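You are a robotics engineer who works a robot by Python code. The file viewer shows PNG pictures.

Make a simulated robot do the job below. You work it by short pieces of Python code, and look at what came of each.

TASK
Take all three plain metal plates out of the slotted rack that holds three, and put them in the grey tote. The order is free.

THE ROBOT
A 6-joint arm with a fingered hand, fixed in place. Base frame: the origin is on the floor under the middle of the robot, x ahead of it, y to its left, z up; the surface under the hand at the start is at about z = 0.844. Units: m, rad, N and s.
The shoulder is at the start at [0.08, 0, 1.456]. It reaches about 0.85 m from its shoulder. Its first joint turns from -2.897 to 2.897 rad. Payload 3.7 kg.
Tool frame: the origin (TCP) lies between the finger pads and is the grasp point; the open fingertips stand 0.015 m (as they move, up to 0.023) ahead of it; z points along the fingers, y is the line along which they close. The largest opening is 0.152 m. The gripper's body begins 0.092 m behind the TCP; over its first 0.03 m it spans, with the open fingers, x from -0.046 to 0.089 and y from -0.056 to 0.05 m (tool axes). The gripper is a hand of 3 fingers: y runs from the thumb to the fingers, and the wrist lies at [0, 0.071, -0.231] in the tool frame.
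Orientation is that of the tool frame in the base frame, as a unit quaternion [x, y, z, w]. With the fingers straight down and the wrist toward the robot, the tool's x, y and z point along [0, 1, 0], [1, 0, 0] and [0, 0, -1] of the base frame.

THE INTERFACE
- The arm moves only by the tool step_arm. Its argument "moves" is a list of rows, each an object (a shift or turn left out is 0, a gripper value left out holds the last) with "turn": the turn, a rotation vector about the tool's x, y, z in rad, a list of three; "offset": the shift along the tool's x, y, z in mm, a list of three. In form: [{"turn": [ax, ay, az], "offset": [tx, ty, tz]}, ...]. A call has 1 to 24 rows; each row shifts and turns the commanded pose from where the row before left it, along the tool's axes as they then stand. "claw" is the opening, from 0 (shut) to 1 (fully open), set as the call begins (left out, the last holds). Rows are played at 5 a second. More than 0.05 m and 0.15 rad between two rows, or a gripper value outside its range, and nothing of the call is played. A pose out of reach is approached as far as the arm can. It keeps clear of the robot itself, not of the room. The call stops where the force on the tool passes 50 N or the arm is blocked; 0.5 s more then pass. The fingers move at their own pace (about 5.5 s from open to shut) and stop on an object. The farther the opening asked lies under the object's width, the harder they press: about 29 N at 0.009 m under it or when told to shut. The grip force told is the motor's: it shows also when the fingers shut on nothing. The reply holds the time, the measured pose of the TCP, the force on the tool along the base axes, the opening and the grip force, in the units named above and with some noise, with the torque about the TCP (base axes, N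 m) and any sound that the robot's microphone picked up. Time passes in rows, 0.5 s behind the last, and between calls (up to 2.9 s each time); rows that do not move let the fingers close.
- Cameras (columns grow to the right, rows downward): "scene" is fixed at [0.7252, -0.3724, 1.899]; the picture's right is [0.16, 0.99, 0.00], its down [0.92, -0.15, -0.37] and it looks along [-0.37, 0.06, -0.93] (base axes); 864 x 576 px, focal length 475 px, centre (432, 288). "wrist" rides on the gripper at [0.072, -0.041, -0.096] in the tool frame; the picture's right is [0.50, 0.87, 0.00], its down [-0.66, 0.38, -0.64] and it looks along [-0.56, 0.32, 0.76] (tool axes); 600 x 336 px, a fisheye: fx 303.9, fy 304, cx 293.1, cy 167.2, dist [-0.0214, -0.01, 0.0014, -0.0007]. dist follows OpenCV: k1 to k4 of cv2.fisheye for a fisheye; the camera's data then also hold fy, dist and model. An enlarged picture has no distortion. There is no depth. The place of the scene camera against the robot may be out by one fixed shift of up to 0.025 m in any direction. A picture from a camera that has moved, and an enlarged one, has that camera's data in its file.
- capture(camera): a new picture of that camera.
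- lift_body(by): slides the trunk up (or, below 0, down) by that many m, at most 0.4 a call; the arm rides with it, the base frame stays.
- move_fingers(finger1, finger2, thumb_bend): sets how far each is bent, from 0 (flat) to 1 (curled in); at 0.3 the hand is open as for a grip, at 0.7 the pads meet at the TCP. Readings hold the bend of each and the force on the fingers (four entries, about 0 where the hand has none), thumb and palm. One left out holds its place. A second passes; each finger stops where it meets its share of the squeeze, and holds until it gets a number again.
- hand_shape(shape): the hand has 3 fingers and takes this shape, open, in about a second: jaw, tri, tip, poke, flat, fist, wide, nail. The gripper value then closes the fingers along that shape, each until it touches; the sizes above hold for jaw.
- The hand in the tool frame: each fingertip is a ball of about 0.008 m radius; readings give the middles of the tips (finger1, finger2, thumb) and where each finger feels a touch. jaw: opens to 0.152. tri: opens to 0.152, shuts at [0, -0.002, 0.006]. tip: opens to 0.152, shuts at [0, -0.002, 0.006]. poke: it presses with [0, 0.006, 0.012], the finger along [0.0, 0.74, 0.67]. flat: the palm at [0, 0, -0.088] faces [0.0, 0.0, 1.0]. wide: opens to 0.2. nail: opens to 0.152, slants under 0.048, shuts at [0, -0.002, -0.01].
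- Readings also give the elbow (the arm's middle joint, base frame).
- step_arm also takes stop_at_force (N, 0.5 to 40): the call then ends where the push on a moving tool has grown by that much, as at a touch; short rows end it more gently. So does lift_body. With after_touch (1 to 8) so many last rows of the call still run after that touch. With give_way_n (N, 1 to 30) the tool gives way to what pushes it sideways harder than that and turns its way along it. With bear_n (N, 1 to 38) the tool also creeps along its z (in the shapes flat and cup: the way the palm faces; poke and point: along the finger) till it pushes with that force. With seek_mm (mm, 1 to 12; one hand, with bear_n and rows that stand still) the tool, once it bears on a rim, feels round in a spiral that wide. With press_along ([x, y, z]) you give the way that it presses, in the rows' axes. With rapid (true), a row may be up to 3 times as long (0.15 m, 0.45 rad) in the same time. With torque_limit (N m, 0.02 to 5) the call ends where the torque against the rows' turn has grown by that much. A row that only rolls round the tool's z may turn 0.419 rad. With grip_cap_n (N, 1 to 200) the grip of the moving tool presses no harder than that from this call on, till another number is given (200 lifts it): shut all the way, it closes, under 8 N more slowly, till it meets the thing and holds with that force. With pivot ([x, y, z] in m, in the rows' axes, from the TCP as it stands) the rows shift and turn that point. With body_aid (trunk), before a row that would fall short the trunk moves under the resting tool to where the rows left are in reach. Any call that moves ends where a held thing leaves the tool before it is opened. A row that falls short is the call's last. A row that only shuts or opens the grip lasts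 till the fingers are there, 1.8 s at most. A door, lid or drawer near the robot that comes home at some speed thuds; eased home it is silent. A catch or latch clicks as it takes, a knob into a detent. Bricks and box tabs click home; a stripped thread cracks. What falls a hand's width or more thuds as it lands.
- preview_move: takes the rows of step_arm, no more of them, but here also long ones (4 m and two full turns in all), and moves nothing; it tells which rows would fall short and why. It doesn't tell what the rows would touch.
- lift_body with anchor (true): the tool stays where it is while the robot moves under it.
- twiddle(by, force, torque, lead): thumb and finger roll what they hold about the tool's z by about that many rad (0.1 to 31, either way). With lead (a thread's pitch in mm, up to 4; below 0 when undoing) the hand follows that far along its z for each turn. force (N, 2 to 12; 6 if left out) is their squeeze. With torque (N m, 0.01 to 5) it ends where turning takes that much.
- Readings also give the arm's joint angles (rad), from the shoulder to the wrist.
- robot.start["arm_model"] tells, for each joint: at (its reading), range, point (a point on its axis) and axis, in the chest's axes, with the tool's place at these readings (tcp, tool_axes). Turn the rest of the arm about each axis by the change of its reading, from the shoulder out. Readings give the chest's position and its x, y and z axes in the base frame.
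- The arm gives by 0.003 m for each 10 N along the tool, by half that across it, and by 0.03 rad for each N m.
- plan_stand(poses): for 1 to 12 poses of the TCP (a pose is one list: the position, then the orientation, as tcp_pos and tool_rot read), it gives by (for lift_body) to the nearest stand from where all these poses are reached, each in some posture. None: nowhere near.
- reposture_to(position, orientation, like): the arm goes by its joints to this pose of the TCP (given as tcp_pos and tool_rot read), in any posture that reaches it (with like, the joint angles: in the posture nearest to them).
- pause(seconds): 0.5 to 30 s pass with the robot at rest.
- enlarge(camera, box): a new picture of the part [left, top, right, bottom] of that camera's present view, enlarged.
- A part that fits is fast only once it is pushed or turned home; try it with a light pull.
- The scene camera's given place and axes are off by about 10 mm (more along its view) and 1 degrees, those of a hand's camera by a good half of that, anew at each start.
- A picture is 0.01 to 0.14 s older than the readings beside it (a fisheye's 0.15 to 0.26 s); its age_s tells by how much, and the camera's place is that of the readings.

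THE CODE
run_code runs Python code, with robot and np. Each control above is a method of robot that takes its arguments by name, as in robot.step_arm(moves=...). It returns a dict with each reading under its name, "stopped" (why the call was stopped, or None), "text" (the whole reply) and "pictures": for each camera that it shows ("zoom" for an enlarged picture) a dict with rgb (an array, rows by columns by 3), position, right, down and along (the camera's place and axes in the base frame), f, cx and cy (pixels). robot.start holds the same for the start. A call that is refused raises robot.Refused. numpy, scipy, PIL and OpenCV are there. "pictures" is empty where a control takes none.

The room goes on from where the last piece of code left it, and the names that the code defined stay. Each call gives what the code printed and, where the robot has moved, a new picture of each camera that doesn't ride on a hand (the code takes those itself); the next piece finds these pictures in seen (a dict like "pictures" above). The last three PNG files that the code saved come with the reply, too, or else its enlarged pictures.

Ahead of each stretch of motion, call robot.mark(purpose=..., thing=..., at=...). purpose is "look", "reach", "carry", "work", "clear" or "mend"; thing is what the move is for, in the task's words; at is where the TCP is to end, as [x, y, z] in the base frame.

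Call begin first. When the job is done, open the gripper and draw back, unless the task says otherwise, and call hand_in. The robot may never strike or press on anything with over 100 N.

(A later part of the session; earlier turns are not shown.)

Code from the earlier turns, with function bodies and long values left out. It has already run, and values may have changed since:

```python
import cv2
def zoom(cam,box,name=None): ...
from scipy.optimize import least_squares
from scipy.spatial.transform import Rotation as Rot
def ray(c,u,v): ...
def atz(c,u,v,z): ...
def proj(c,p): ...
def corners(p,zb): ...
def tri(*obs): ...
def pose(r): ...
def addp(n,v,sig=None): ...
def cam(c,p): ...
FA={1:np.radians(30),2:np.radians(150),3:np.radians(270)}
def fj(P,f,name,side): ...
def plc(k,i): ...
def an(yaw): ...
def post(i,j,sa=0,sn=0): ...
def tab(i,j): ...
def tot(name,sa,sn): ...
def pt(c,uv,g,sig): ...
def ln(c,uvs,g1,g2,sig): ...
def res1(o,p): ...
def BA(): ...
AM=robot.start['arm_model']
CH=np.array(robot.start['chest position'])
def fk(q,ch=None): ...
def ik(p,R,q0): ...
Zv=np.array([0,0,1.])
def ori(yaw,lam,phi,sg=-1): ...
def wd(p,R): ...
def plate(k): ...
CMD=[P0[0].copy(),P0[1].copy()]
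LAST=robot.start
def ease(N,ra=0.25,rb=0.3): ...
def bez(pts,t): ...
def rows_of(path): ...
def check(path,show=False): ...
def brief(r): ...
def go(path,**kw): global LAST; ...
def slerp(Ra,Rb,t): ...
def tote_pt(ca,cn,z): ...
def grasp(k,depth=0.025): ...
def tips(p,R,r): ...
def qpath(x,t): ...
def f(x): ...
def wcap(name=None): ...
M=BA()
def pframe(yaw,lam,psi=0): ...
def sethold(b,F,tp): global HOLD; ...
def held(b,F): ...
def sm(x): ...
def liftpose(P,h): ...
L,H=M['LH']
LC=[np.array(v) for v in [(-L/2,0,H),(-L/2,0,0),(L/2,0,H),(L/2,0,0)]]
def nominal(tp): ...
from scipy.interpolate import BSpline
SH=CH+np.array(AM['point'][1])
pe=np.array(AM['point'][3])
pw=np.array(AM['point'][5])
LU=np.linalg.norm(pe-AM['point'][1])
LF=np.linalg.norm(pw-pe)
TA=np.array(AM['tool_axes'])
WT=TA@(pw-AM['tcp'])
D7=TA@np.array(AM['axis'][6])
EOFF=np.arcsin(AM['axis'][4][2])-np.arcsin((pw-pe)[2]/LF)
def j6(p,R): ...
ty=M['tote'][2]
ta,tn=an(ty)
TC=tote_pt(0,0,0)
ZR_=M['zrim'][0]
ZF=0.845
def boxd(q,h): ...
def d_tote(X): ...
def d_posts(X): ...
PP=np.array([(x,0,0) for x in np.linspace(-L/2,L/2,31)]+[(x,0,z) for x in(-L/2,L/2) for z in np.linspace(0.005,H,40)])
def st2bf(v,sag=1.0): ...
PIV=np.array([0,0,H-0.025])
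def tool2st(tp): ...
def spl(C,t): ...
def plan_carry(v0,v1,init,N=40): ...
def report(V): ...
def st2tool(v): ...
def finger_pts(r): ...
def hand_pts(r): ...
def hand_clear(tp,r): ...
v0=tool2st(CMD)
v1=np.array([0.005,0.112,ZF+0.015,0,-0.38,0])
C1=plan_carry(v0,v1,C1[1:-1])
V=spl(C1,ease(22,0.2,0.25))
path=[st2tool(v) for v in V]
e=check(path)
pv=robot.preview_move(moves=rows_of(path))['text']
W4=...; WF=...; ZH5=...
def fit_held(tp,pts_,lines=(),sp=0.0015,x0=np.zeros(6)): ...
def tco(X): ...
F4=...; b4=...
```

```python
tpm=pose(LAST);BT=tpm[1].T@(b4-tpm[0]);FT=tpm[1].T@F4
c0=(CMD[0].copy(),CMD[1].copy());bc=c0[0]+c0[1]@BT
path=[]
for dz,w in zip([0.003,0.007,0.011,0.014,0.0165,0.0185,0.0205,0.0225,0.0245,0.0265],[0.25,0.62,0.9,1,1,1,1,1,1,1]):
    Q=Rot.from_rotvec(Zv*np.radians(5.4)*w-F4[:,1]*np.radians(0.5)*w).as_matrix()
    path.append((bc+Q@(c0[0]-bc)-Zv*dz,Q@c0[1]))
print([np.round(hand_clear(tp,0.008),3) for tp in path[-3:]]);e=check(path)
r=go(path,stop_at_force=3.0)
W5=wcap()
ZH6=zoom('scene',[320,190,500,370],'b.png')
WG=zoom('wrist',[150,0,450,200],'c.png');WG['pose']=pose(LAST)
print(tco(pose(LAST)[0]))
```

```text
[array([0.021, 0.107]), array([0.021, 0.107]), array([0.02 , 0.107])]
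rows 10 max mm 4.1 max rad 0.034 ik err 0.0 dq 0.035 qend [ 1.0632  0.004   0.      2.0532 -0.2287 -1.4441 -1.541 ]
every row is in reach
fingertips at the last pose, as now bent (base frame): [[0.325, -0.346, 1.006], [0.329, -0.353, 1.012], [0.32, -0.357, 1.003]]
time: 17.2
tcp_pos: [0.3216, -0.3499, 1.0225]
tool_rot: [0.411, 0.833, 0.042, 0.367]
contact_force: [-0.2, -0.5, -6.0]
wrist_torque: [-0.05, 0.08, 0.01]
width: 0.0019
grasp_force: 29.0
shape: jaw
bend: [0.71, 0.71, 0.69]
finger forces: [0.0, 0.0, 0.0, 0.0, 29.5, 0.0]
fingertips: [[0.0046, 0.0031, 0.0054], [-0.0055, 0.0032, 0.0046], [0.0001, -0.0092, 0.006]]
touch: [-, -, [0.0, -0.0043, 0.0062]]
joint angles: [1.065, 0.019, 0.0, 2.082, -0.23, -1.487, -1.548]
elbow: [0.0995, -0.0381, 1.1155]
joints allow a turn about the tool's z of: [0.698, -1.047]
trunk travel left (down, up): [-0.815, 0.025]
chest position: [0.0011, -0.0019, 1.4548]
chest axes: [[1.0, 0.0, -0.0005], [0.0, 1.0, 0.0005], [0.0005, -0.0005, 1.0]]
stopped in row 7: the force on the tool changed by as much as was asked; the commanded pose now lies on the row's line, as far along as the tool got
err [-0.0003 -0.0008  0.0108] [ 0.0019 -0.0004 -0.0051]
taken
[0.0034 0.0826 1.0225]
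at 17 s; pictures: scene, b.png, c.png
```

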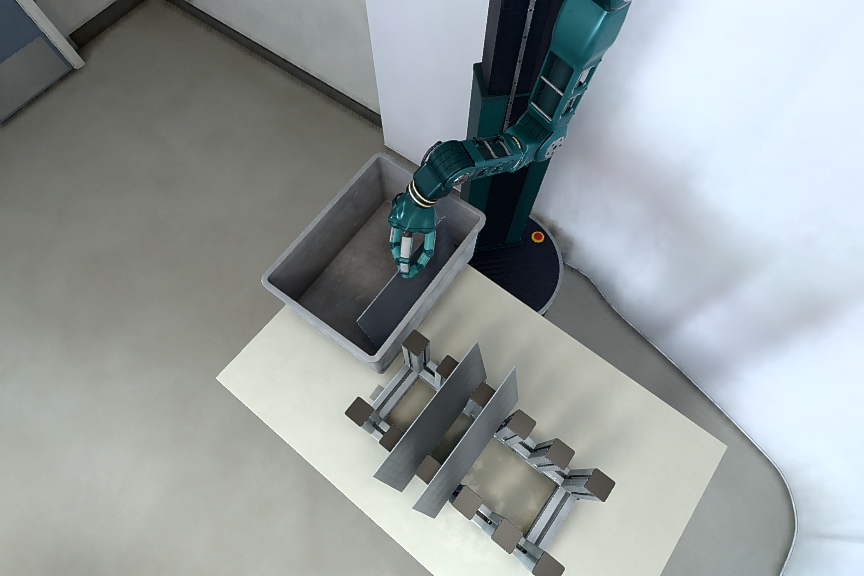

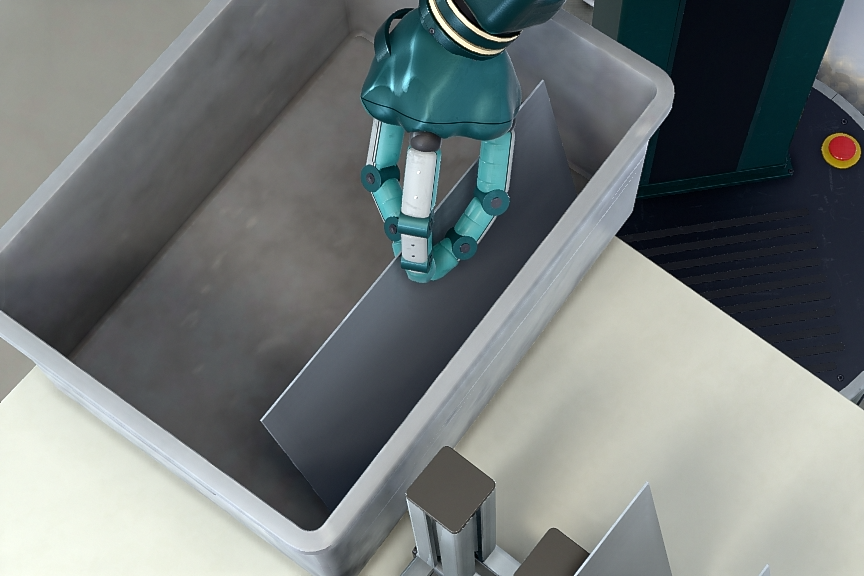

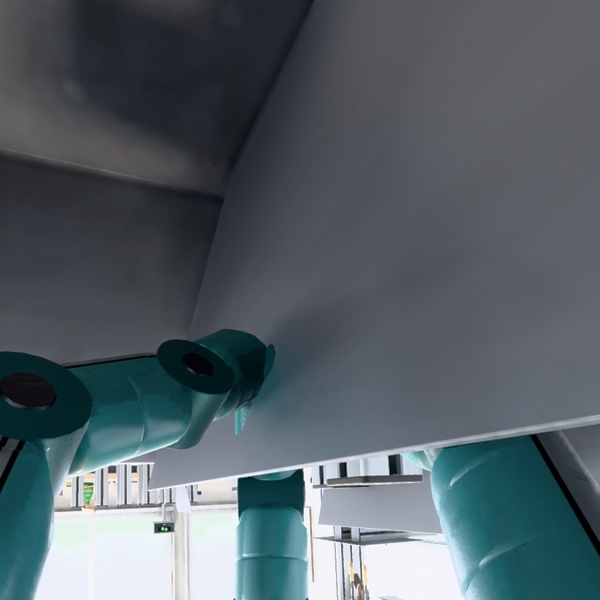

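```python
b5,F5=fit_held(pose(LAST),[(ZH6,2,(261,421)),(ZH6,0,(542,80)),(WG,2,(148,489))],[(ZH6,2,3,(329,510)),(ZH6,0,1,(578,192)),(WG,2,3,(222,200)),(WG,2,3,(189,336))])
print(tco([b5+F5@c for c in LC]));print(np.degrees(np.arcsin(F5[:,2]@tn)),np.degrees(np.arcsin(F5[:,0]@tn)))
tpm=pose(LAST)
print('thumb in plate frame',F5.T@(tpm[0]+tpm[1]@LAST['fingertips'][2]-b5))
def ang(R): return least_squares(lambda x:Rot.from_matrix(ori(ty+x[0],x[1],x[2],1)@R.T).as_rotvec(),[0,-0.3,0.6]).x
print(np.degrees(ang(tpm[1])))
# lay-down kinematics: plate at angle beta from vertical, resting on the thumb
def lay(b,beta,alpha,phi,r,s,pen=0.0,dyaw=0.0):
    F=pframe(ty,-beta);R=ori(ty+dyaw,-alpha,phi,1)
    J=finger_pts(r);S=np.array([[0,-(A+(B-A)*t)[0],(A+(B-A)*t)[1]] for A,B in((J[3],J[2]),(J[2],J[1])) for t in np.linspace(0,1,25)])
    q=(S-S[0])@R.T@F   # thumb axis relative to its tip, plate frame
    over=np.maximum(0,s+q[:,2]-H);ok=over<0.008
    off=-(q[ok,1]+np.sqrt(0.008**2-over[ok]**2)).max()-0.0008+pen
    tip=b+F@[0,off,s];p=tip-R@S[0]
    X=(p+hand_pts(r)[:30]@R.T-b)@F
    gap=(X[X[:,2]<H+0.004,1]).min()-0.0088
    return (p,R),gap,tip
bb=tote_pt(tco(b5)[0],tco(b5)[1],0.847)
for be,al,ph,rr,ss in [(30,28,38,.009,.174),(38,32,38,.009,.174),(42,32,38,.009,.174),(45,30,35,.015,.176),(55,25,25,.025,.18),(62,22,18,.032,.184),(70,18,10,.04,.188),(75,15,5,.045,.19),(80,15,5,.05,.193),(82,15,0,.055,.197),(84,15,0,.055,.208),(80,10,10,.045,.208),(80,15,10,.045,.208)]:
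    tp,gap,tip=lay(bb,*np.radians([be,al,ph]),rr,ss);print(be,al,ph,rr,ss,'tcp',tco(tp[0]),'tip',tco(tip),'gap %.4f'%gap,'clear %.4f'%hand_clear(tp,rr)[0],'j6 %.2f'%j6(*tp))
```

```text
rot about a,nn,up (deg) [-7.3522  0.5594 -1.0842] shift [0.0002 0.0007 0.0018] [-0.7968 -0.0109  1.4622 -0.279   0.378  -0.5076  0.1616  0.439   1.1769
  0.8012 -1.8921 -1.1445  1.0488]
[[-0.1361  0.0768  1.0431]
 [-0.1368  0.1267  0.8502]
 [ 0.1522  0.0724  1.0409]
 [ 0.1515  0.1223  0.8479]]
-14.487101332714577 -0.8698558046808876
thumb in plate frame [-0.0008 -0.0057  0.1725]
[  0.1556 -21.8341  38.4578]
30 28 38 0.009 0.174 tcp [0.0036 0.0356 1.0017] tip [0.0073 0.0299 0.9933] gap -0.0043 clear 0.0488 j6 -1.42
38 32 38 0.009 0.174 tcp [0.0036 0.0156 0.9875] tip [0.0073 0.0104 0.9787] gap -0.0047 clear 0.0483 j6 -1.39
42 32 38 0.009 0.174 tcp [0.0036 0.0067 0.9792] tip [0.0073 0.0015 0.9704] gap -0.0051 clear 0.0466 j6 -1.35
45 30 35 0.015 0.176 tcp [0.0039 0.0044 0.977 ] tip [ 0.0073 -0.0062  0.9652] gap 0.0022 clear 0.0459 j6 -1.38
55 25 25 0.025 0.18 tcp [ 0.0048 -0.0076  0.9585] tip [ 0.0073 -0.028   0.943 ] gap 0.0103 clear 0.0352 j6 -1.44
62 22 18 0.032 0.184 tcp [ 0.0055 -0.0153  0.9416] tip [ 0.0073 -0.0428  0.9243] gap 0.0122 clear 0.0288 j6 -1.45
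70 18 10 0.04 0.188 tcp [ 0.0063 -0.0209  0.9156] tip [ 0.0073 -0.0571  0.8977] gap 0.0089 clear 0.0270 j6 -1.42
75 15 5 0.045 0.19 tcp [ 0.0068 -0.0216  0.8967] tip [ 0.0073 -0.0636  0.8793] gap 0.0045 clear 0.0286 j6 -1.39
80 15 5 0.05 0.193 tcp [ 0.0068 -0.022   0.881 ] tip [ 0.0073 -0.0688  0.8623] gap 0.0009 clear 0.0270 j6 -1.33
82 15 0 0.055 0.197 tcp [ 0.0073 -0.0213  0.878 ] tip [ 0.0073 -0.0729  0.858 ] gap 0.0068 clear 0.0267 j6 -1.34
Traceback (most recent call last):
  File "code26", line 21, in <module>
    tp,gap,tip=lay(bb,*np.radians([be,al,ph]),rr,ss);print(be,al,ph,rr,ss,'tcp',tco(tp[0]),'tip',tco(tip),'gap %.4f'%gap,'clear %.4f'%hand_clear(tp,rr)[0],'j6 %.2f'%j6(*tp))
               ~~~^^^^^^^^^^^^^^^^^^^^^^^^^^^^^^^^^^
  File "code26", line 14, in lay
    off=-(q[ok,1]+np.sqrt(0.008**2-over[ok]**2)).max()-0.0008+pen
         ~~~~~~~~~~~~~~~~~~~~~~~~~~~~~~~~~~~~~~~~~~~^^
ValueError: zero-size array to reduction operation maximum which has no identity
at 17 s; pictures: none, as the robot has not moved
```

```python
from scipy.interpolate import PchipInterpolator as PC
def arcA(c0,bb,beta0,beta1,alpha1,ts,sink=0.001):
    x0=ang(c0[1]);pl=np.array([0,-0.004,0.0055]);pin=c0[0]+c0[1]@pl;out=[]
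    for t in ts:
        Q=Rot.from_rotvec(ta*(beta1-beta0)*t).as_matrix()
        R=ori(ty+x0[0],x0[1]+(-alpha1-x0[1])*t,x0[2],1)
        out.append((bb+Q@(pin-bb)-R@pl-Zv*sink*min(1,3*t),R))
    return out
def layB(bb,c0,beta0,N=18,rend=0.054,show=True,zf=None):
    x0=ang(c0[1]);out=[];zf=bb[2] if zf is None else zf
    tip0=c0[0]+c0[1]@[0,-0.009,0.006];q0=pframe(ty,-beta0).T@(tip0-bb)
    th0=np.arctan2(-(tip0-bb)@tn,(tip0-bb)[2]);rad0=np.hypot(q0[1],q0[2])
    radE=H+0.015;thE=np.arccos(0.0135/radE)
    fth=PC([0,0.12,0.45,0.75,0.9,1],[0,0.07,0.55,0.94,0.995,1]);frad=PC([0,0.4,0.7,0.88,1],[0,0.12,0.4,0.84,1])
    for i,w in enumerate(ease(N,0.2,0.4)):
        t=(i+1)/N;r=min(rend,0.009+0.0138*max(0,0.2*(i+1)-0.2))
        R=ori(ty+x0[0]*(1-w),x0[1]+(-np.radians(12)-x0[1])*w,x0[2]+(np.radians(4)-x0[2])*w,1)
        th=th0+(thE-th0)*fth(t);rad=rad0+(radE-rad0)*frad(t)
        tip=bb+ta*q0[0]+rad*(np.cos(th)*Zv-np.sin(th)*tn);p=tip-R@[0,-r,0.006];out.append((p,R))
        if show:
            res=[]
            for rr in (r,max(0.009,r-0.004)):
                X=p+hand_pts(rr)@R.T;J=finger_pts(rr)
                S=p+np.array([[0,-(A+(B-A)*u)[0],(A+(B-A)*u)[1]] for A,B in((J[3],J[2]),(J[2],J[1])) for u in np.linspace(0,1,25)])@R.T
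                for be in np.radians(np.arange(35,90.1,0.2)):
                    q=(S-bb)@pframe(ty,-be)
                    if np.hypot(q[:,1],np.maximum(0,q[:,2]-H)).min()<0.008: break
                q=(X[:30]-bb)@pframe(ty,-be);res+=[np.degrees(be),q[q[:,2]<H+0.004,1].min()-0.0088]
            print(i,'r %.3f rad %.3f'%(r,rad),'tcp',tco(p),'tip',tco(tip),'beta,gap',np.array(res),'wall %.3f'%hand_clear((p,R),r)[0],'j6 %.2f'%j6(p,R))
    return out
bb=tote_pt(tco(b5)[0],0.1245,0.848)
pA=arcA(CMD,bb,np.radians(14.3),np.radians(48),np.radians(36),ease(8,0.35,0.35))
print([(tco(p),round(hand_clear((p,R),0.009)[0],3)) for p,R in pA])
pB=layB(bb,pA[-1],np.radians(48))
check(pA);
```

```text
[(array([0.0034, 0.078 , 1.0211]), np.float64(0.027)), (array([0.0034, 0.0658, 1.0169]), np.float64(0.039)), (array([0.0034, 0.0502, 1.0099]), np.float64(0.049)), (array([0.0034, 0.0348, 1.0017]), np.float64(0.048)), (array([0.0034, 0.0203, 0.9921]), np.float64(0.048)), (array([0.0034, 0.0072, 0.9814]), np.float64(0.045)), (array([ 0.0034, -0.0019,  0.9725]), np.float64(0.032)), (array([ 0.0034, -0.0052,  0.969 ]), np.float64(0.026))]
0 r 0.009 rad 0.175 tcp [ 0.0034 -0.0071  0.9669] tip [ 0.0071 -0.0116  0.9578] beta,gap [48.6    -0.0044 48.6    -0.0044] wall 0.024 j6 -1.33
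1 r 0.012 rad 0.175 tcp [ 0.0035 -0.0075  0.9654] tip [ 0.0071 -0.0144  0.9548] beta,gap [50.     -0.0009 49.     -0.0048] wall 0.025 j6 -1.34
2 r 0.015 rad 0.176 tcp [ 0.0037 -0.0089  0.9626] tip [ 0.0071 -0.0183  0.9505] beta,gap [51.8     0.0018 50.6    -0.003 ] wall 0.025 j6 -1.36
3 r 0.017 rad 0.177 tcp [ 0.0039 -0.0114  0.9576] tip [ 0.0071 -0.0235  0.9442] beta,gap [54.4     0.0041 53.2    -0.0004] wall 0.023 j6 -1.36
4 r 0.020 rad 0.177 tcp [ 0.0041 -0.0144  0.9509] tip [ 0.0071 -0.0292  0.9365] beta,gap [57.6     0.0061 56.4     0.0018] wall 0.020 j6 -1.37
5 r 0.023 rad 0.178 tcp [ 0.0044 -0.0174  0.9432] tip [ 0.0071 -0.035   0.9277] beta,gap [61.      0.0074 59.8     0.0034] wall 0.018 j6 -1.36
6 r 0.026 rad 0.179 tcp [ 0.0046 -0.0198  0.9349] tip [ 0.0071 -0.0403  0.9187] beta,gap [64.4     0.0083 63.2     0.0044] wall 0.017 j6 -1.36
7 r 0.028 rad 0.180 tcp [ 0.0048 -0.0214  0.9271] tip [ 0.0071 -0.0449  0.9103] beta,gap [66.8     0.007  66.2     0.0048] wall 0.017 j6 -1.35
8 r 0.031 rad 0.182 tcp [ 0.0051 -0.0228  0.9193] tip [ 0.0071 -0.0492  0.902 ] beta,gap [69.2     0.0057 68.6     0.0036] wall 0.017 j6 -1.34
9 r 0.034 rad 0.184 tcp [ 0.0053 -0.0243  0.9106] tip [ 0.0071 -0.0538  0.893 ] beta,gap [71.8     0.0038 71.      0.0013] wall 0.018 j6 -1.33
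10 r 0.037 rad 0.186 tcp [ 0.0056 -0.0256  0.9016] tip [ 0.0071 -0.0581  0.8839] beta,gap [74.4     0.0016 73.6    -0.0007] wall 0.020 j6 -1.32
11 r 0.039 rad 0.189 tcp [ 0.0058 -0.0265  0.8934] tip [ 0.0071 -0.0622  0.8758] beta,gap [76.8    -0.0002 76.     -0.0025] wall 0.021 j6 -1.31
12 r 0.042 rad 0.192 tcp [ 0.0061 -0.0276  0.887 ] tip [ 0.0071 -0.0664  0.8696] beta,gap [79.     -0.0008 78.     -0.0035] wall 0.022 j6 -1.30
13 r 0.045 rad 0.198 tcp [ 0.0063 -0.0304  0.8833] tip [ 0.0071 -0.0723  0.8661] beta,gap [81.2     0.001  80.     -0.0022] wall 0.020 j6 -1.30
14 r 0.048 rad 0.204 tcp [ 0.0065 -0.0339  0.8805] tip [ 0.0071 -0.0788  0.8635] beta,gap [83.8     0.0046 82.4     0.001 ] wall 0.016 j6 -1.30
15 r 0.050 rad 0.209 tcp [ 0.0066 -0.0357  0.8789] tip [ 0.0071 -0.0836  0.862 ] beta,gap [90.      0.0181 84.2     0.0041] wall 0.014 j6 -1.29
16 r 0.053 rad 0.212 tcp [ 0.0067 -0.0362  0.8787] tip [ 0.0071 -0.0869  0.8616] beta,gap [90.      0.0183 90.      0.0181] wall 0.014 j6 -1.30
17 r 0.054 rad 0.214 tcp [ 0.0067 -0.0378  0.8786] tip [ 0.0071 -0.0894  0.8615] beta,gap [90.      0.0183 90.      0.0182] wall 0.012 j6 -1.30
rows 8 max mm 17.4 max rad 0.041 ik err 0.0 dq 0.079 qend [ 1.4474  0.1494  0.      1.6823  0.1679 -1.3294 -1.8108]
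every row is in reach
fingertips at the last pose, as now bent (base frame): [[0.264, -0.407, 0.964], [0.266, -0.415, 0.97], [0.26, -0.419, 0.959]]
at 17 s; pictures: scene
```

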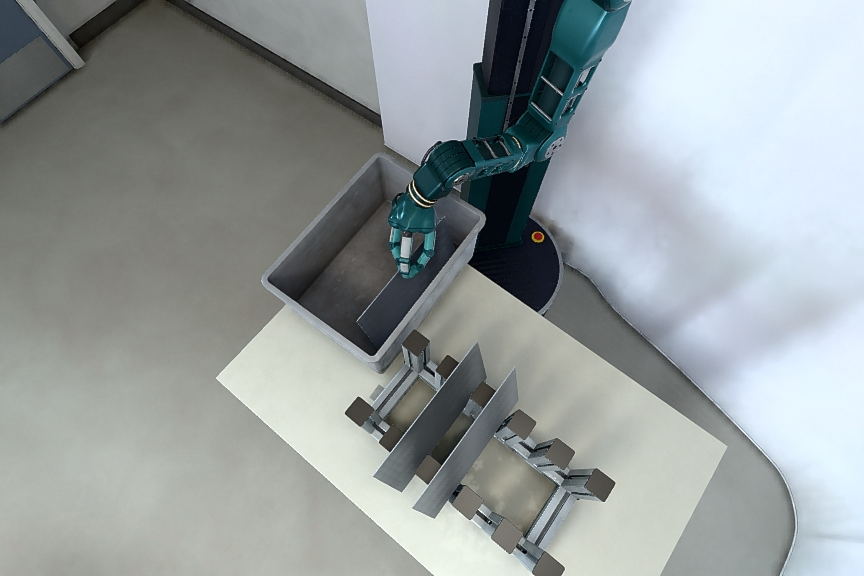

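```python
def layB(bb,c0,beta0,N=18,rend=0.054,show=True):
    x0=ang(c0[1]);out=[]
    tip0=c0[0]+c0[1]@[0,-0.009,0.006];q0=pframe(ty,-beta0).T@(tip0-bb)
    th0=np.arctan2(-(tip0-bb)@tn,(tip0-bb)[2]);rad0=np.hypot(q0[1],q0[2])
    radE=H+0.015;thE=np.arccos(0.0135/radE)
    fth=PC([0,0.12,0.45,0.75,0.9,1],[0,0.065,0.52,0.91,0.99,1]);frad=PC([0,0.4,0.7,0.88,1],[0,0.14,0.42,0.82,1])
    for i,w in enumerate(ease(N,0.2,0.4)):
        t=(i+1)/N;r=min(rend,0.009+0.0138*max(0,0.2*(i+1)-0.2))
        R=ori(ty+x0[0]*(1-w),x0[1]+(-np.radians(12)-x0[1])*w,x0[2]*(1-sm(t/0.8)),1)
        th=th0+(thE-th0)*fth(t);rad=rad0+(radE-rad0)*frad(t)
        tip=bb+ta*q0[0]+rad*(np.cos(th)*Zv-np.sin(th)*tn);p=tip-R@[0,-r,0.006];out.append((p,R))
        if show:
            res=[]
            for rr in (r,max(0.009,r-0.004)):
                X=p+hand_pts(rr)@R.T;J=finger_pts(rr)
                S=p+np.array([[0,-(A+(B-A)*u)[0],(A+(B-A)*u)[1]] for A,B in((J[3],J[2]),(J[2],J[1])) for u in np.linspace(0,1,25)])@R.T
                for be in np.radians(np.arange(35,90.1,0.2)):
                    q=(S-bb)@pframe(ty,-be)
                    if np.hypot(q[:,1],np.maximum(0,q[:,2]-H)).min()<0.008: break
                q=(X[:30]-bb)@pframe(ty,-be);res+=[np.degrees(be),q[q[:,2]<H+0.004,1].min()-0.0088]
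            print(i,'r %.3f rad %.3f'%(r,rad),'tcp',tco(p),'tip',tco(tip),'beta,gap',np.array(res),'wall %.3f'%hand_clear((p,R),r)[0],'j6 %.2f'%j6(p,R))
    return out
pA=arcA(CMD,bb,np.radians(14.3),np.radians(45),np.radians(32),ease(7,0.35,0.35),sink=0.0015)
check(pA)
r=go(pA)
W6=wcap('a.png')
ZH7=zoom('scene',[260,150,530,390],'b.png')
WH=zoom('wrist',[150,0,450,200],'c.png');WH['pose']=pose(LAST)
```

```text
rows 7 max mm 18.2 max rad 0.034 ik err 0.0 dq 0.071 qend [ 1.4007  0.119   0.      1.7568  0.0939 -1.3278 -1.7807]
every row is in reach
fingertips at the last pose, as now bent (base frame): [[0.269, -0.403, 0.97], [0.271, -0.411, 0.976], [0.264, -0.414, 0.965]]
time: 18.9
tcp_pos: [0.2634, -0.4076, 0.9763]
tool_rot: [0.43, 0.802, 0.126, 0.395]
contact_force: [0.1, 0.7, -0.4]
wrist_torque: [0.23, -0.3, -0.07]
width: 0.0013
grasp_force: 29.4
shape: jaw
bend: [0.71, 0.72, 0.69]
finger forces: [0.1, 0.0, 0.1, 0.0, 34.4, 0.0]
fingertips: [[0.0046, 0.0031, 0.0054], [-0.004, 0.0022, 0.003], [0.0, -0.0107, 0.0066]]
touch: [-, -, [-0.0013, -0.0059, 0.0061]]
joint angles: [1.405, 0.126, 0.0, 1.754, 0.108, -1.335, -1.784]
elbow: [0.096, -0.0771, 1.1211]
joints allow a turn about the tool's z of: [1.222, -0.873]
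trunk travel left (down, up): [-0.815, 0.025]
chest position: [-0.0011, 0.0007, 1.4547]
chest axes: [[1.0, 0.0, 0.0003], [0.0, 1.0, 0.0002], [-0.0003, -0.0002, 1.0]]
err [-0.0009 -0.0003  0.0012] [ 0.0078 -0.0122  0.0019]
taken
at 19 s; pictures: scene, a.png, b.png, c.png
```

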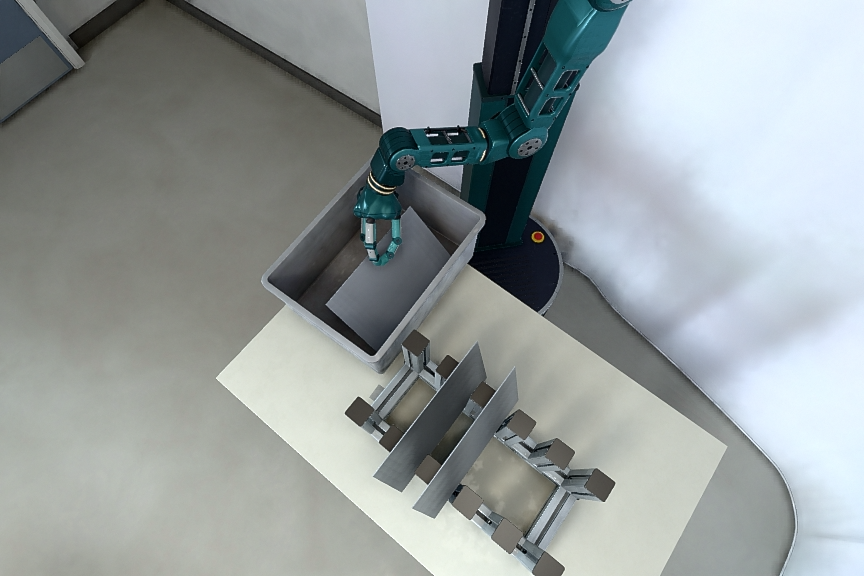

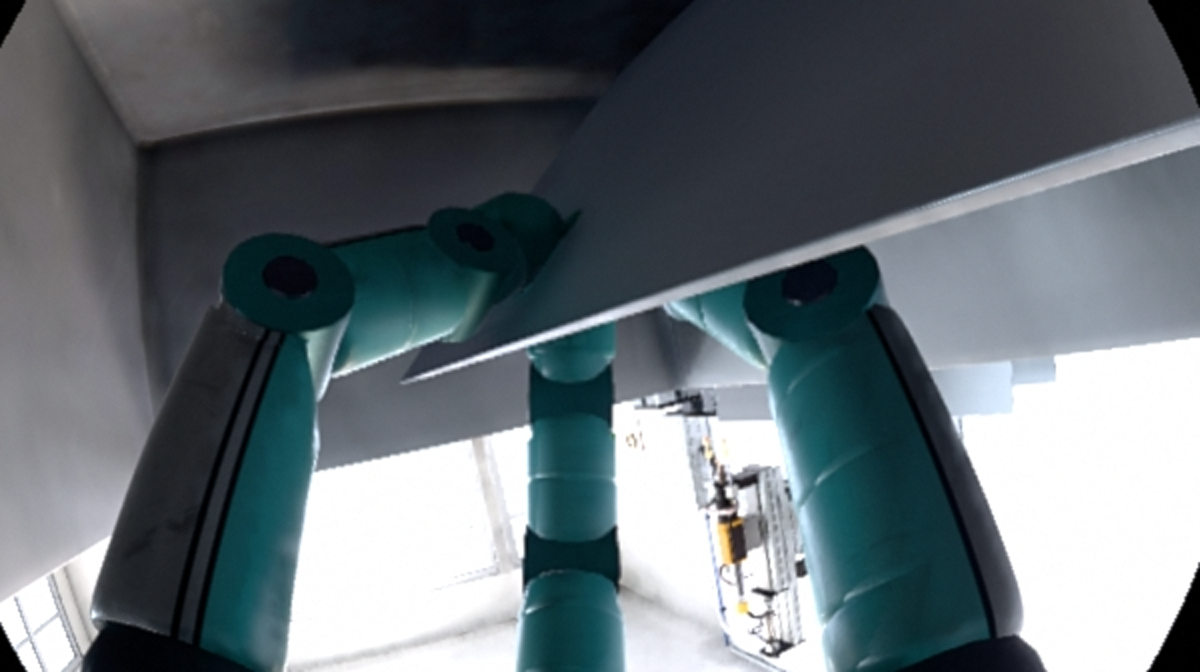

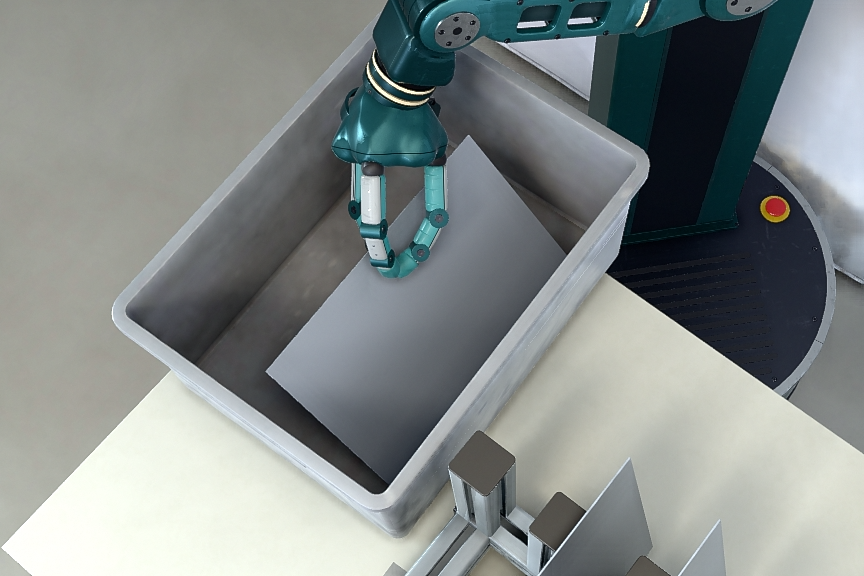

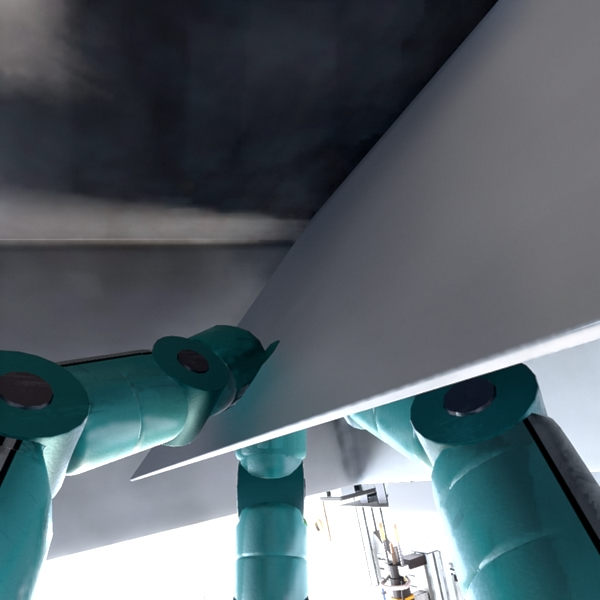

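```python
b6,F6=fit_held(pose(LAST),[(ZH7,2,(266,372)),(ZH7,0,(468,135)),(WH,2,(131,479))],[(ZH7,2,3,(387,484)),(ZH7,0,1,(566,254)),(WH,2,3,(238,324)),(WH,1,3,(497,2))],sp=0.003)
print(tco([b6+F6@c for c in LC]));print(np.degrees(np.arcsin(F6[:,2]@tn)),np.degrees(np.arcsin(F6[:,0]@tn)))
bb=tote_pt(tco(b6)[0],tco(b6)[1],0.848)
pB=layB(bb,CMD,np.radians(45))
check(pB,True)
```

```text
rot about a,nn,up (deg) [12.2029  0.4303 -1.0544] shift [0.0008 0.0009 0.0008] [-0.6965 -0.0734  0.3213 -0.0323  0.1176 -0.2185  0.2574  0.3049  0.2559
  0.6969 -0.5432 -0.1202 -0.0113]
[[-0.1361 -0.0157  0.9894]
 [-0.1358  0.1252  0.8486]
 [ 0.1523 -0.0184  0.9873]
 [ 0.1525  0.1226  0.8464]]
-45.013585734203694 -0.5341777824065401
0 r 0.009 rad 0.174 tcp [ 0.0034 -0.0006  0.9732] tip [ 0.0071 -0.0057  0.9644] beta,gap [45.6    -0.0044 45.6    -0.0044] wall 0.038 j6 -1.33
1 r 0.012 rad 0.175 tcp [ 0.0035 -0.0012  0.9717] tip [ 0.0071 -0.0088  0.9616] beta,gap [47.     -0.001  46.     -0.0048] wall 0.038 j6 -1.34
2 r 0.015 rad 0.175 tcp [ 0.0037 -0.0029  0.969 ] tip [ 0.0071 -0.013   0.9575] beta,gap [48.8     0.0016 47.6    -0.003 ] wall 0.037 j6 -1.36
3 r 0.017 rad 0.176 tcp [ 0.004  -0.0059  0.9642] tip [ 0.0071 -0.0187  0.9515] beta,gap [51.6     0.0045 50.4    -0.    ] wall 0.035 j6 -1.38
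4 r 0.020 rad 0.177 tcp [ 0.0043 -0.0095  0.9578] tip [ 0.0071 -0.025   0.944 ] beta,gap [54.8     0.0065 53.6     0.0022] wall 0.031 j6 -1.40
5 r 0.023 rad 0.178 tcp [ 0.0046 -0.0132  0.9501] tip [ 0.0071 -0.0315  0.9354] beta,gap [58.2     0.008  57.      0.0038] wall 0.028 j6 -1.42
6 r 0.026 rad 0.179 tcp [ 0.005  -0.0164  0.942 ] tip [ 0.0071 -0.0375  0.9265] beta,gap [61.6     0.0092 60.6     0.0056] wall 0.025 j6 -1.43
7 r 0.028 rad 0.181 tcp [ 0.0054 -0.0188  0.934 ] tip [ 0.0071 -0.0427  0.9179] beta,gap [64.2     0.0088 63.6     0.0063] wall 0.024 j6 -1.44
8 r 0.031 rad 0.182 tcp [ 0.0058 -0.0208  0.9261] tip [ 0.0071 -0.0477  0.9094] beta,gap [66.8     0.0085 66.      0.0056] wall 0.023 j6 -1.45
9 r 0.034 rad 0.184 tcp [ 0.0062 -0.0229  0.9172] tip [ 0.0071 -0.0528  0.9002] beta,gap [69.6     0.0078 68.8     0.0049] wall 0.022 j6 -1.44
10 r 0.037 rad 0.187 tcp [ 0.0065 -0.0248  0.9079] tip [ 0.0071 -0.0576  0.8908] beta,gap [72.4     0.0068 71.6     0.0039] wall 0.022 j6 -1.42
11 r 0.039 rad 0.189 tcp [ 0.0068 -0.0262  0.8992] tip [ 0.0071 -0.0622  0.8821] beta,gap [75.      0.0057 74.2     0.0028] wall 0.023 j6 -1.40
12 r 0.042 rad 0.192 tcp [ 0.007  -0.0276  0.8919] tip [ 0.0071 -0.0666  0.8749] beta,gap [77.6     0.0056 76.6     0.0023] wall 0.023 j6 -1.38
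13 r 0.045 rad 0.197 tcp [ 0.0071 -0.0303  0.8868] tip [ 0.0071 -0.0723  0.8699] beta,gap [80.      0.0064 79.      0.0031] wall 0.020 j6 -1.36
14 r 0.048 rad 0.203 tcp [ 0.0071 -0.0334  0.8824] tip [ 0.0071 -0.0784  0.8656] beta,gap [82.8     0.0084 81.6     0.0048] wall 0.017 j6 -1.34
15 r 0.050 rad 0.208 tcp [ 0.0071 -0.0354  0.8797] tip [ 0.0071 -0.0832  0.8628] beta,gap [90.      0.0225 83.8     0.0073] wall 0.015 j6 -1.32
16 r 0.053 rad 0.211 tcp [ 0.0071 -0.0362  0.8789] tip [ 0.0071 -0.0869  0.8618] beta,gap [90.      0.0218 90.      0.0214] wall 0.014 j6 -1.32
17 r 0.054 rad 0.214 tcp [ 0.0071 -0.0384  0.8786] tip [ 0.0071 -0.09    0.8615] beta,gap [90.      0.0215 90.      0.0211] wall 0.012 j6 -1.31
[ 0.2629 -0.4088  0.9732] [ 1.4019  0.1255  0.      1.7457  0.0893 -1.3274 -1.7895] 0.0 elbow [ 0.0936 -0.0773  1.121 ]
[ 0.2625 -0.4093  0.9717] [ 1.3926  0.1374  0.      1.7387  0.0691 -1.3427 -1.7999] 0.0 elbow [ 0.095  -0.081   1.1219]
[ 0.2614 -0.4106  0.969 ] [ 1.38    0.157   0.      1.7227  0.0393 -1.3633 -1.8176] 0.0 elbow [ 0.0973 -0.0873  1.1236]
[ 0.2595 -0.4129  0.9642] [ 1.3663  0.1839  0.      1.6923  0.004  -1.384  -1.8418] 0.0 elbow [ 0.1003 -0.0957  1.1261]
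[ 0.2571 -0.4157  0.9578] [ 1.3514  0.2166  0.      1.6481 -0.035  -1.4031 -1.8693] 0.0 elbow [ 0.104  -0.1059  1.1294]
[ 0.2548 -0.4186  0.9501] [ 1.3342  0.2528  0.      1.5924 -0.0778 -1.4192 -1.8964] 0.0 elbow [ 0.1086 -0.1168  1.1335]
[ 0.2528 -0.4211  0.942 ] [ 1.3143  0.2908  0.      1.528  -0.1238 -1.4317 -1.9203] 0.0 elbow [ 0.114  -0.128   1.1383]
[ 0.2514 -0.4231  0.934 ] [ 1.292   0.3294  0.      1.4585 -0.172  -1.4413 -1.9392] 0.0 elbow [ 0.1201 -0.1389  1.1436]
[ 0.2502 -0.4248  0.9261] [ 1.2691  0.3678  0.      1.3831 -0.2206 -1.4451 -1.9525] 0.0 elbow [ 0.1268 -0.1493  1.1493]
[ 0.249  -0.4265  0.9172] [ 1.2474  0.4052  0.      1.2994 -0.2681 -1.4382 -1.9586] 0.0 elbow [ 0.1336 -0.159   1.1554]
[ 0.2479 -0.4281  0.9079] [ 1.2269  0.4403  0.      1.2129 -0.3136 -1.4228 -1.9562] 0.0 elbow [ 0.1403 -0.1677  1.1614]
[ 0.2471 -0.4293  0.8992] [ 1.2084  0.4708  0.      1.1311 -0.3556 -1.4023 -1.9459] 0.0 elbow [ 0.1466 -0.1748  1.167 ]
[ 0.2463 -0.4304  0.8919] [ 1.1933  0.4941  0.      1.0636 -0.3919 -1.3809 -1.9307] 0.0 elbow [ 0.1517 -0.18    1.1714]
[ 0.2445 -0.4324  0.8868] [ 1.1853  0.5081  0.      1.0189 -0.4197 -1.3603 -1.9165] 0.0 elbow [ 0.1546 -0.1831  1.1741]
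[ 0.2423 -0.4346  0.8824] [ 1.183   0.5115  0.      0.9953 -0.4389 -1.3383 -1.9029] 0.0 elbow [ 0.1553 -0.1838  1.1748]
[ 0.2409 -0.436   0.8797] [ 1.1808  0.5122  0.      0.9824 -0.453  -1.3242 -1.8923] 0.0 elbow [ 0.1558 -0.1838  1.1749]
[ 0.2403 -0.4366  0.8789] [ 1.1786  0.5114  0.      0.9802 -0.4615 -1.32   -1.887 ] 0.0 elbow [ 0.1561 -0.1835  1.1747]
[ 0.2387 -0.4381  0.8786] [ 1.1817  0.5142  0.      0.9739 -0.4641 -1.3147 -1.8875] 0.0 elbow [ 0.1559 -0.1844  1.1753]
rows 18 max mm 9.4 max rad 0.074 ik err 0.0 dq 0.086 qend [ 1.1817  0.5142  0.      0.9739 -0.4641 -1.3147 -1.8875]
every row is in reach
fingertips at the last pose, as now bent (base frame): [[0.239, -0.433, 0.873], [0.244, -0.44, 0.874], [0.234, -0.445, 0.869]]
at 19 s; pictures: scene
```

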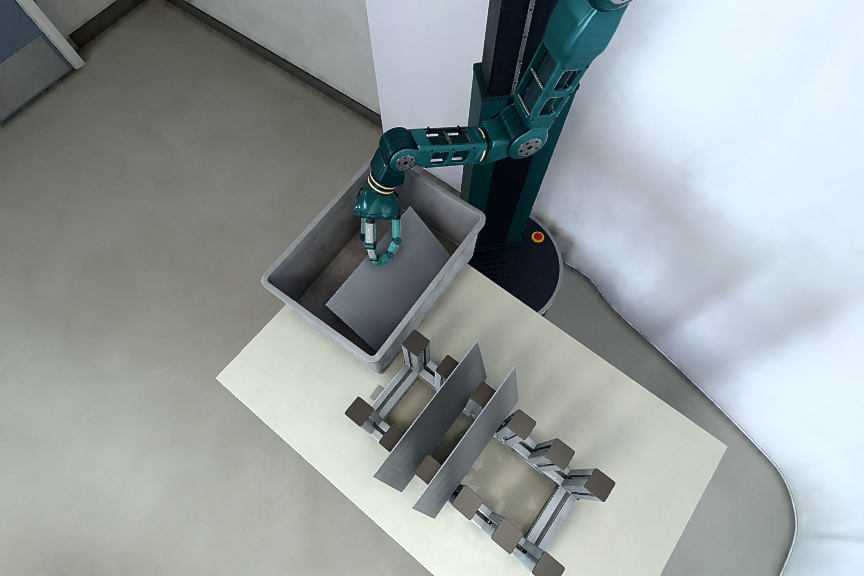

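```python
r=go(pB,claw=0.6)
W7=wcap('a.png')
ZH8=zoom('scene',[260,150,530,390],'b.png')
WI=zoom('wrist',[60,0,360,200],'c.png');WI['pose']=pose(LAST)
```

```text
time: 23.4
tcp_pos: [0.239, -0.4389, 0.8782]
tool_rot: [0.378, 0.92, 0.098, 0.039]
contact_force: [0.2, -0.2, -0.6]
wrist_torque: [0.0, 0.03, 0.01]
width: 0.0915
grasp_force: 0.0
shape: jaw
bend: [0.46, 0.46, 0.46]
finger forces: [0.0, 0.0, 0.1, 0.0, 0.1, 0.0]
fingertips: [[0.0463, 0.0265, 0.0064], [-0.046, 0.027, 0.0057], [0.0004, -0.0545, 0.0064]]
joint angles: [1.18, 0.525, 0.0, 0.951, -0.466, -1.306, -1.887]
elbow: [0.1586, -0.1842, 1.1778]
joints allow a turn about the tool's z of: [0.524, -0.873]
trunk travel left (down, up): [-0.815, 0.025]
chest position: [-0.0006, 0.0007, 1.4547]
chest axes: [[1.0, 0.0, 0.0], [0.0, 1.0, 0.0002], [0.0, -0.0002, 1.0]]
err [ 0.0003 -0.0008 -0.0004] [0.003  0.0003 0.0056]
taken
at 23 s; pictures: scene, a.png, b.png, c.png
```

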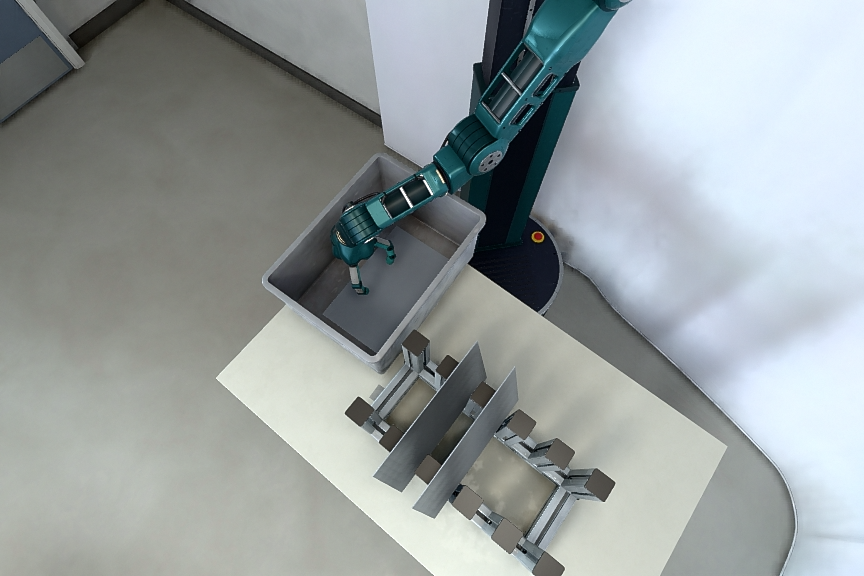

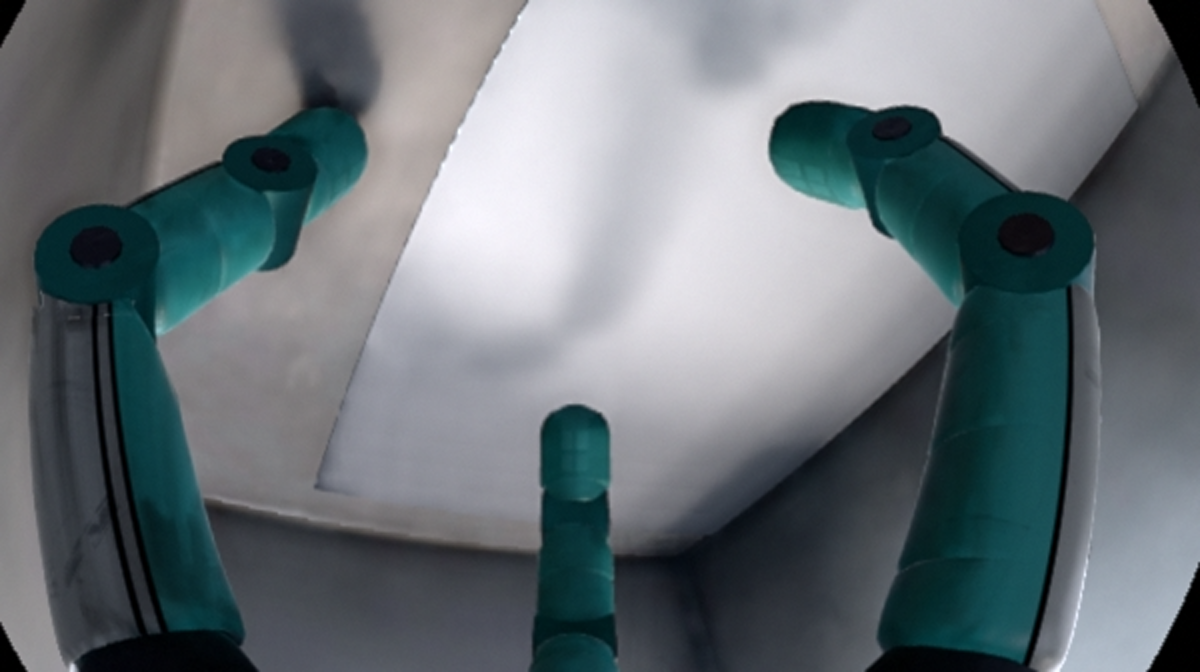

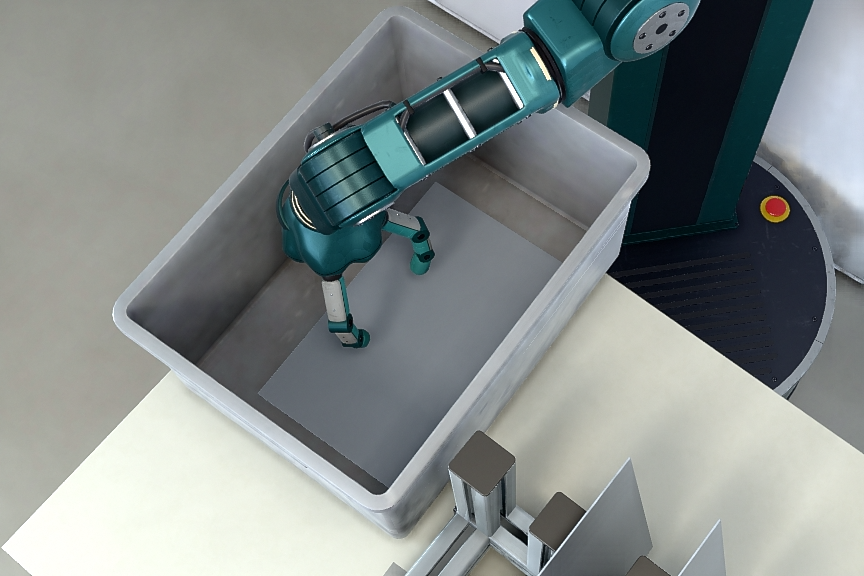

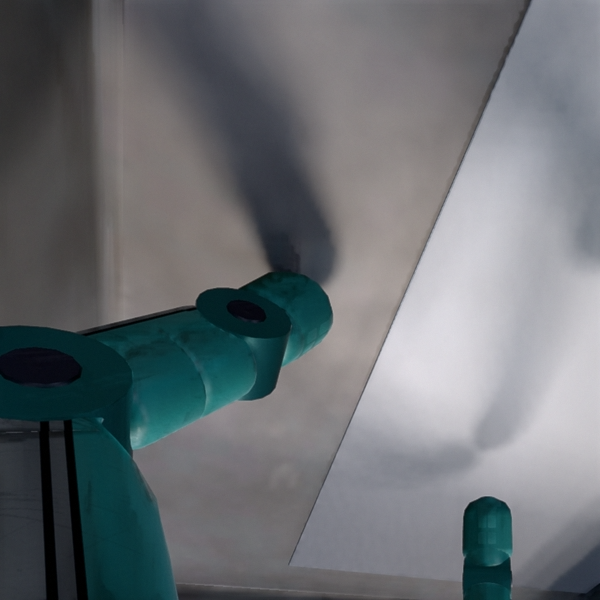

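```python
print([tco(atz(cam(ZH8,M),*uv,0.849)) for uv in[(257,393),(435,182)]],tco(tri((cam(ZH8,M),257,393),(cam(WI,M),289,564))[0]),tco(atz(cam(W7,M),1138/2,105/2,0.849)))
def shift(A,B,box):
    x0,y0,x1,y1=box;a=cv2.cvtColor(A['rgb'],cv2.COLOR_RGB2GRAY)[y0:y1,x0:x1].astype(np.float32);b=cv2.cvtColor(B['rgb'],cv2.COLOR_RGB2GRAY)[y0:y1,x0:x1].astype(np.float32)
    w=np.eye(2,3,dtype=np.float32);cv2.findTransformECC(a,b,w,cv2.MOTION_TRANSLATION);return w[:,2]
BOX=[(90,280,160,350),(610,130,670,200),(345,490,430,545),(590,440,680,560)]
print([shift(ZH5,ZH8,b) for b in BOX],[shift(ZH5,ZH7,b) for b in BOX])
def d_plate(X,k):
    P=plate(k);F=pframe(P['yaw'],P['lam']);return boxd((X-P['b'])@F-[0,0,H/2],np.array([L/2,0.0008,H/2]))
def reach_path(k,N=20,r0=0.054,r1=0.0285):
    g,Rg=grasp(k);P=plate(k);p0,R0=CMD
    Cp=np.array([p0,p0+Zv*0.09+tn*0.012,tote_pt(0.05,0.035,1.105),tote_pt(0.12,(tco(g)[1]+0.035)/2,1.15),g+P['up']*0.095-P['a']*0.025,g+P['up']*0.05-P['a']*0.012,g+P['up']*0.02-P['a']*0.005,g])
    u=np.linspace(0,1,400);X=spl(Cp,u);ds=np.linalg.norm(np.diff(X,axis=0),axis=1);sarc=np.r_[0,np.cumsum(ds)]
    out=[]
    for i,e in enumerate(ease(N,0.2,0.4)):
        sN=e*sarc[-1];p=spl(Cp,np.interp(sN,sarc,u));w=np.clip(sN/(sarc[-1]-0.09),0,1)
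        x0=ang(R0);x1=ang(Rg);wp=sm(sN/0.28)
        R=ori(ty+x0[0]+(x1[0]-x0[0])*w,x0[1]+(x1[1]-x0[1])*w,x0[2]+(x1[2]-x0[2])*wp,1);out.append((p,R))
        r=max(r1,r0-0.0138*0.2*i);X_=p+hand_pts(r)@R.T
        print(i,tco(p),'tote %.3f post %.3f'%hand_clear((p,R),r),'plates',[round(d_plate(X_,j).min()-0.01,3) for j in range(k,4)],'j6 %.2f'%j6(p,R),'off %.4f'%((p-g)@P['nn']))
    return out,g
path,g=reach_path(2);e=check(path)
```

```text
[array([ 0.1523, -0.0661,  0.849 ]), array([-0.1356, -0.066 ,  0.849 ])] [ 0.1521 -0.0659  0.8484] [-0.1369  0.1337  0.849 ]
[array([1.3098, 0.7527], dtype=float32), array([ 0.9059, -0.0888], dtype=float32), array([1.9981, 0.3844], dtype=float32), array([ 0.0274, -0.0117], dtype=float32)] [array([0.5047, 0.168 ], dtype=float32), array([ 0.2615, -0.1293], dtype=float32), array([0.8512, 0.0644], dtype=float32), array([0.0024, 0.0059], dtype=float32)]
0 [ 0.0072 -0.0374  0.8858] tote 0.013 post 0.174 plates [np.float64(0.304), np.float64(0.382)] j6 -1.35 off -0.3635
1 [ 0.0078 -0.034   0.9061] tote 0.017 post 0.172 plates [np.float64(0.297), np.float64(0.375)] j6 -1.42 off -0.3555
2 [ 0.0102 -0.0276  0.9361] tote 0.025 post 0.167 plates [np.float64(0.286), np.float64(0.365)] j6 -1.51 off -0.3421
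3 [ 0.0151 -0.0176  0.9707] tote 0.036 post 0.159 plates [np.float64(0.275), np.float64(0.354)] j6 -1.59 off -0.3241
4 [ 0.0227 -0.0046  1.0048] tote 0.051 post 0.148 plates [np.float64(0.26), np.float64(0.34)] j6 -1.63 off -0.3031
5 [0.0327 0.0115 1.0369] tote 0.077 post 0.134 plates [np.float64(0.244), np.float64(0.324)] j6 -1.65 off -0.2796
6 [0.0448 0.0308 1.0663] tote 0.075 post 0.121 plates [np.float64(0.223), np.float64(0.302)] j6 -1.66 off -0.2534
7 [0.0589 0.0537 1.0921] tote 0.067 post 0.105 plates [np.float64(0.197), np.float64(0.276)] j6 -1.68 off -0.2246
8 [0.0746 0.0803 1.113 ] tote 0.068 post 0.086 plates [np.float64(0.171), np.float64(0.25)] j6 -1.73 off -0.1932
9 [0.0913 0.1097 1.1286] tote 0.076 post 0.074 plates [np.float64(0.146), np.float64(0.223)] j6 -1.79 off -0.1603
10 [0.1085 0.141  1.1391] tote 0.087 post 0.071 plates [np.float64(0.119), np.float64(0.195)] j6 -1.82 off -0.1267
11 [0.1259 0.1733 1.1457] tote 0.098 post 0.077 plates [np.float64(0.093), np.float64(0.165)] j6 -1.83 off -0.0930
12 [0.1432 0.2059 1.149 ] tote 0.105 post 0.082 plates [np.float64(0.068), np.float64(0.136)] j6 -1.83 off -0.0598
13 [0.1601 0.2372 1.1475] tote 0.116 post 0.079 plates [np.float64(0.049), np.float64(0.106)] j6 -1.82 off -0.0291
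14 [0.1758 0.2632 1.1361] tote 0.121 post 0.069 plates [np.float64(0.032), np.float64(0.078)] j6 -1.77 off -0.0058
15 [0.1859 0.2745 1.1121] tote 0.109 post 0.050 plates [np.float64(0.013), np.float64(0.056)] j6 -1.69 off -0.0000
16 [0.1919 0.2796 1.0899] tote 0.096 post 0.034 plates [np.float64(0.007), np.float64(0.044)] j6 -1.63 off -0.0000
17 [0.1963 0.2834 1.0733] tote 0.087 post 0.024 plates [np.float64(0.007), np.float64(0.037)] j6 -1.58 off -0.0000
18 [0.199  0.2857 1.0631] tote 0.082 post 0.015 plates [np.float64(0.007), np.float64(0.034)] j6 -1.55 off -0.0000
19 [0.1999 0.2865 1.0596] tote 0.080 post 0.013 plates [np.float64(0.007), np.float64(0.033)] j6 -1.54 off 0.0000
rows 20 max mm 37.3 max rad 0.132 ik err 0.0 dq 0.206 qend [ 0.4592  0.6679  0.      1.2026 -0.6711 -1.5357 -0.9785]
every row is in reach
fingertips at the last pose, as now bent (base frame): [[0.608, -0.297, 1.032], [0.648, -0.359, 1.088], [0.57, -0.381, 1.041]]
at 23 s; pictures: scene
```

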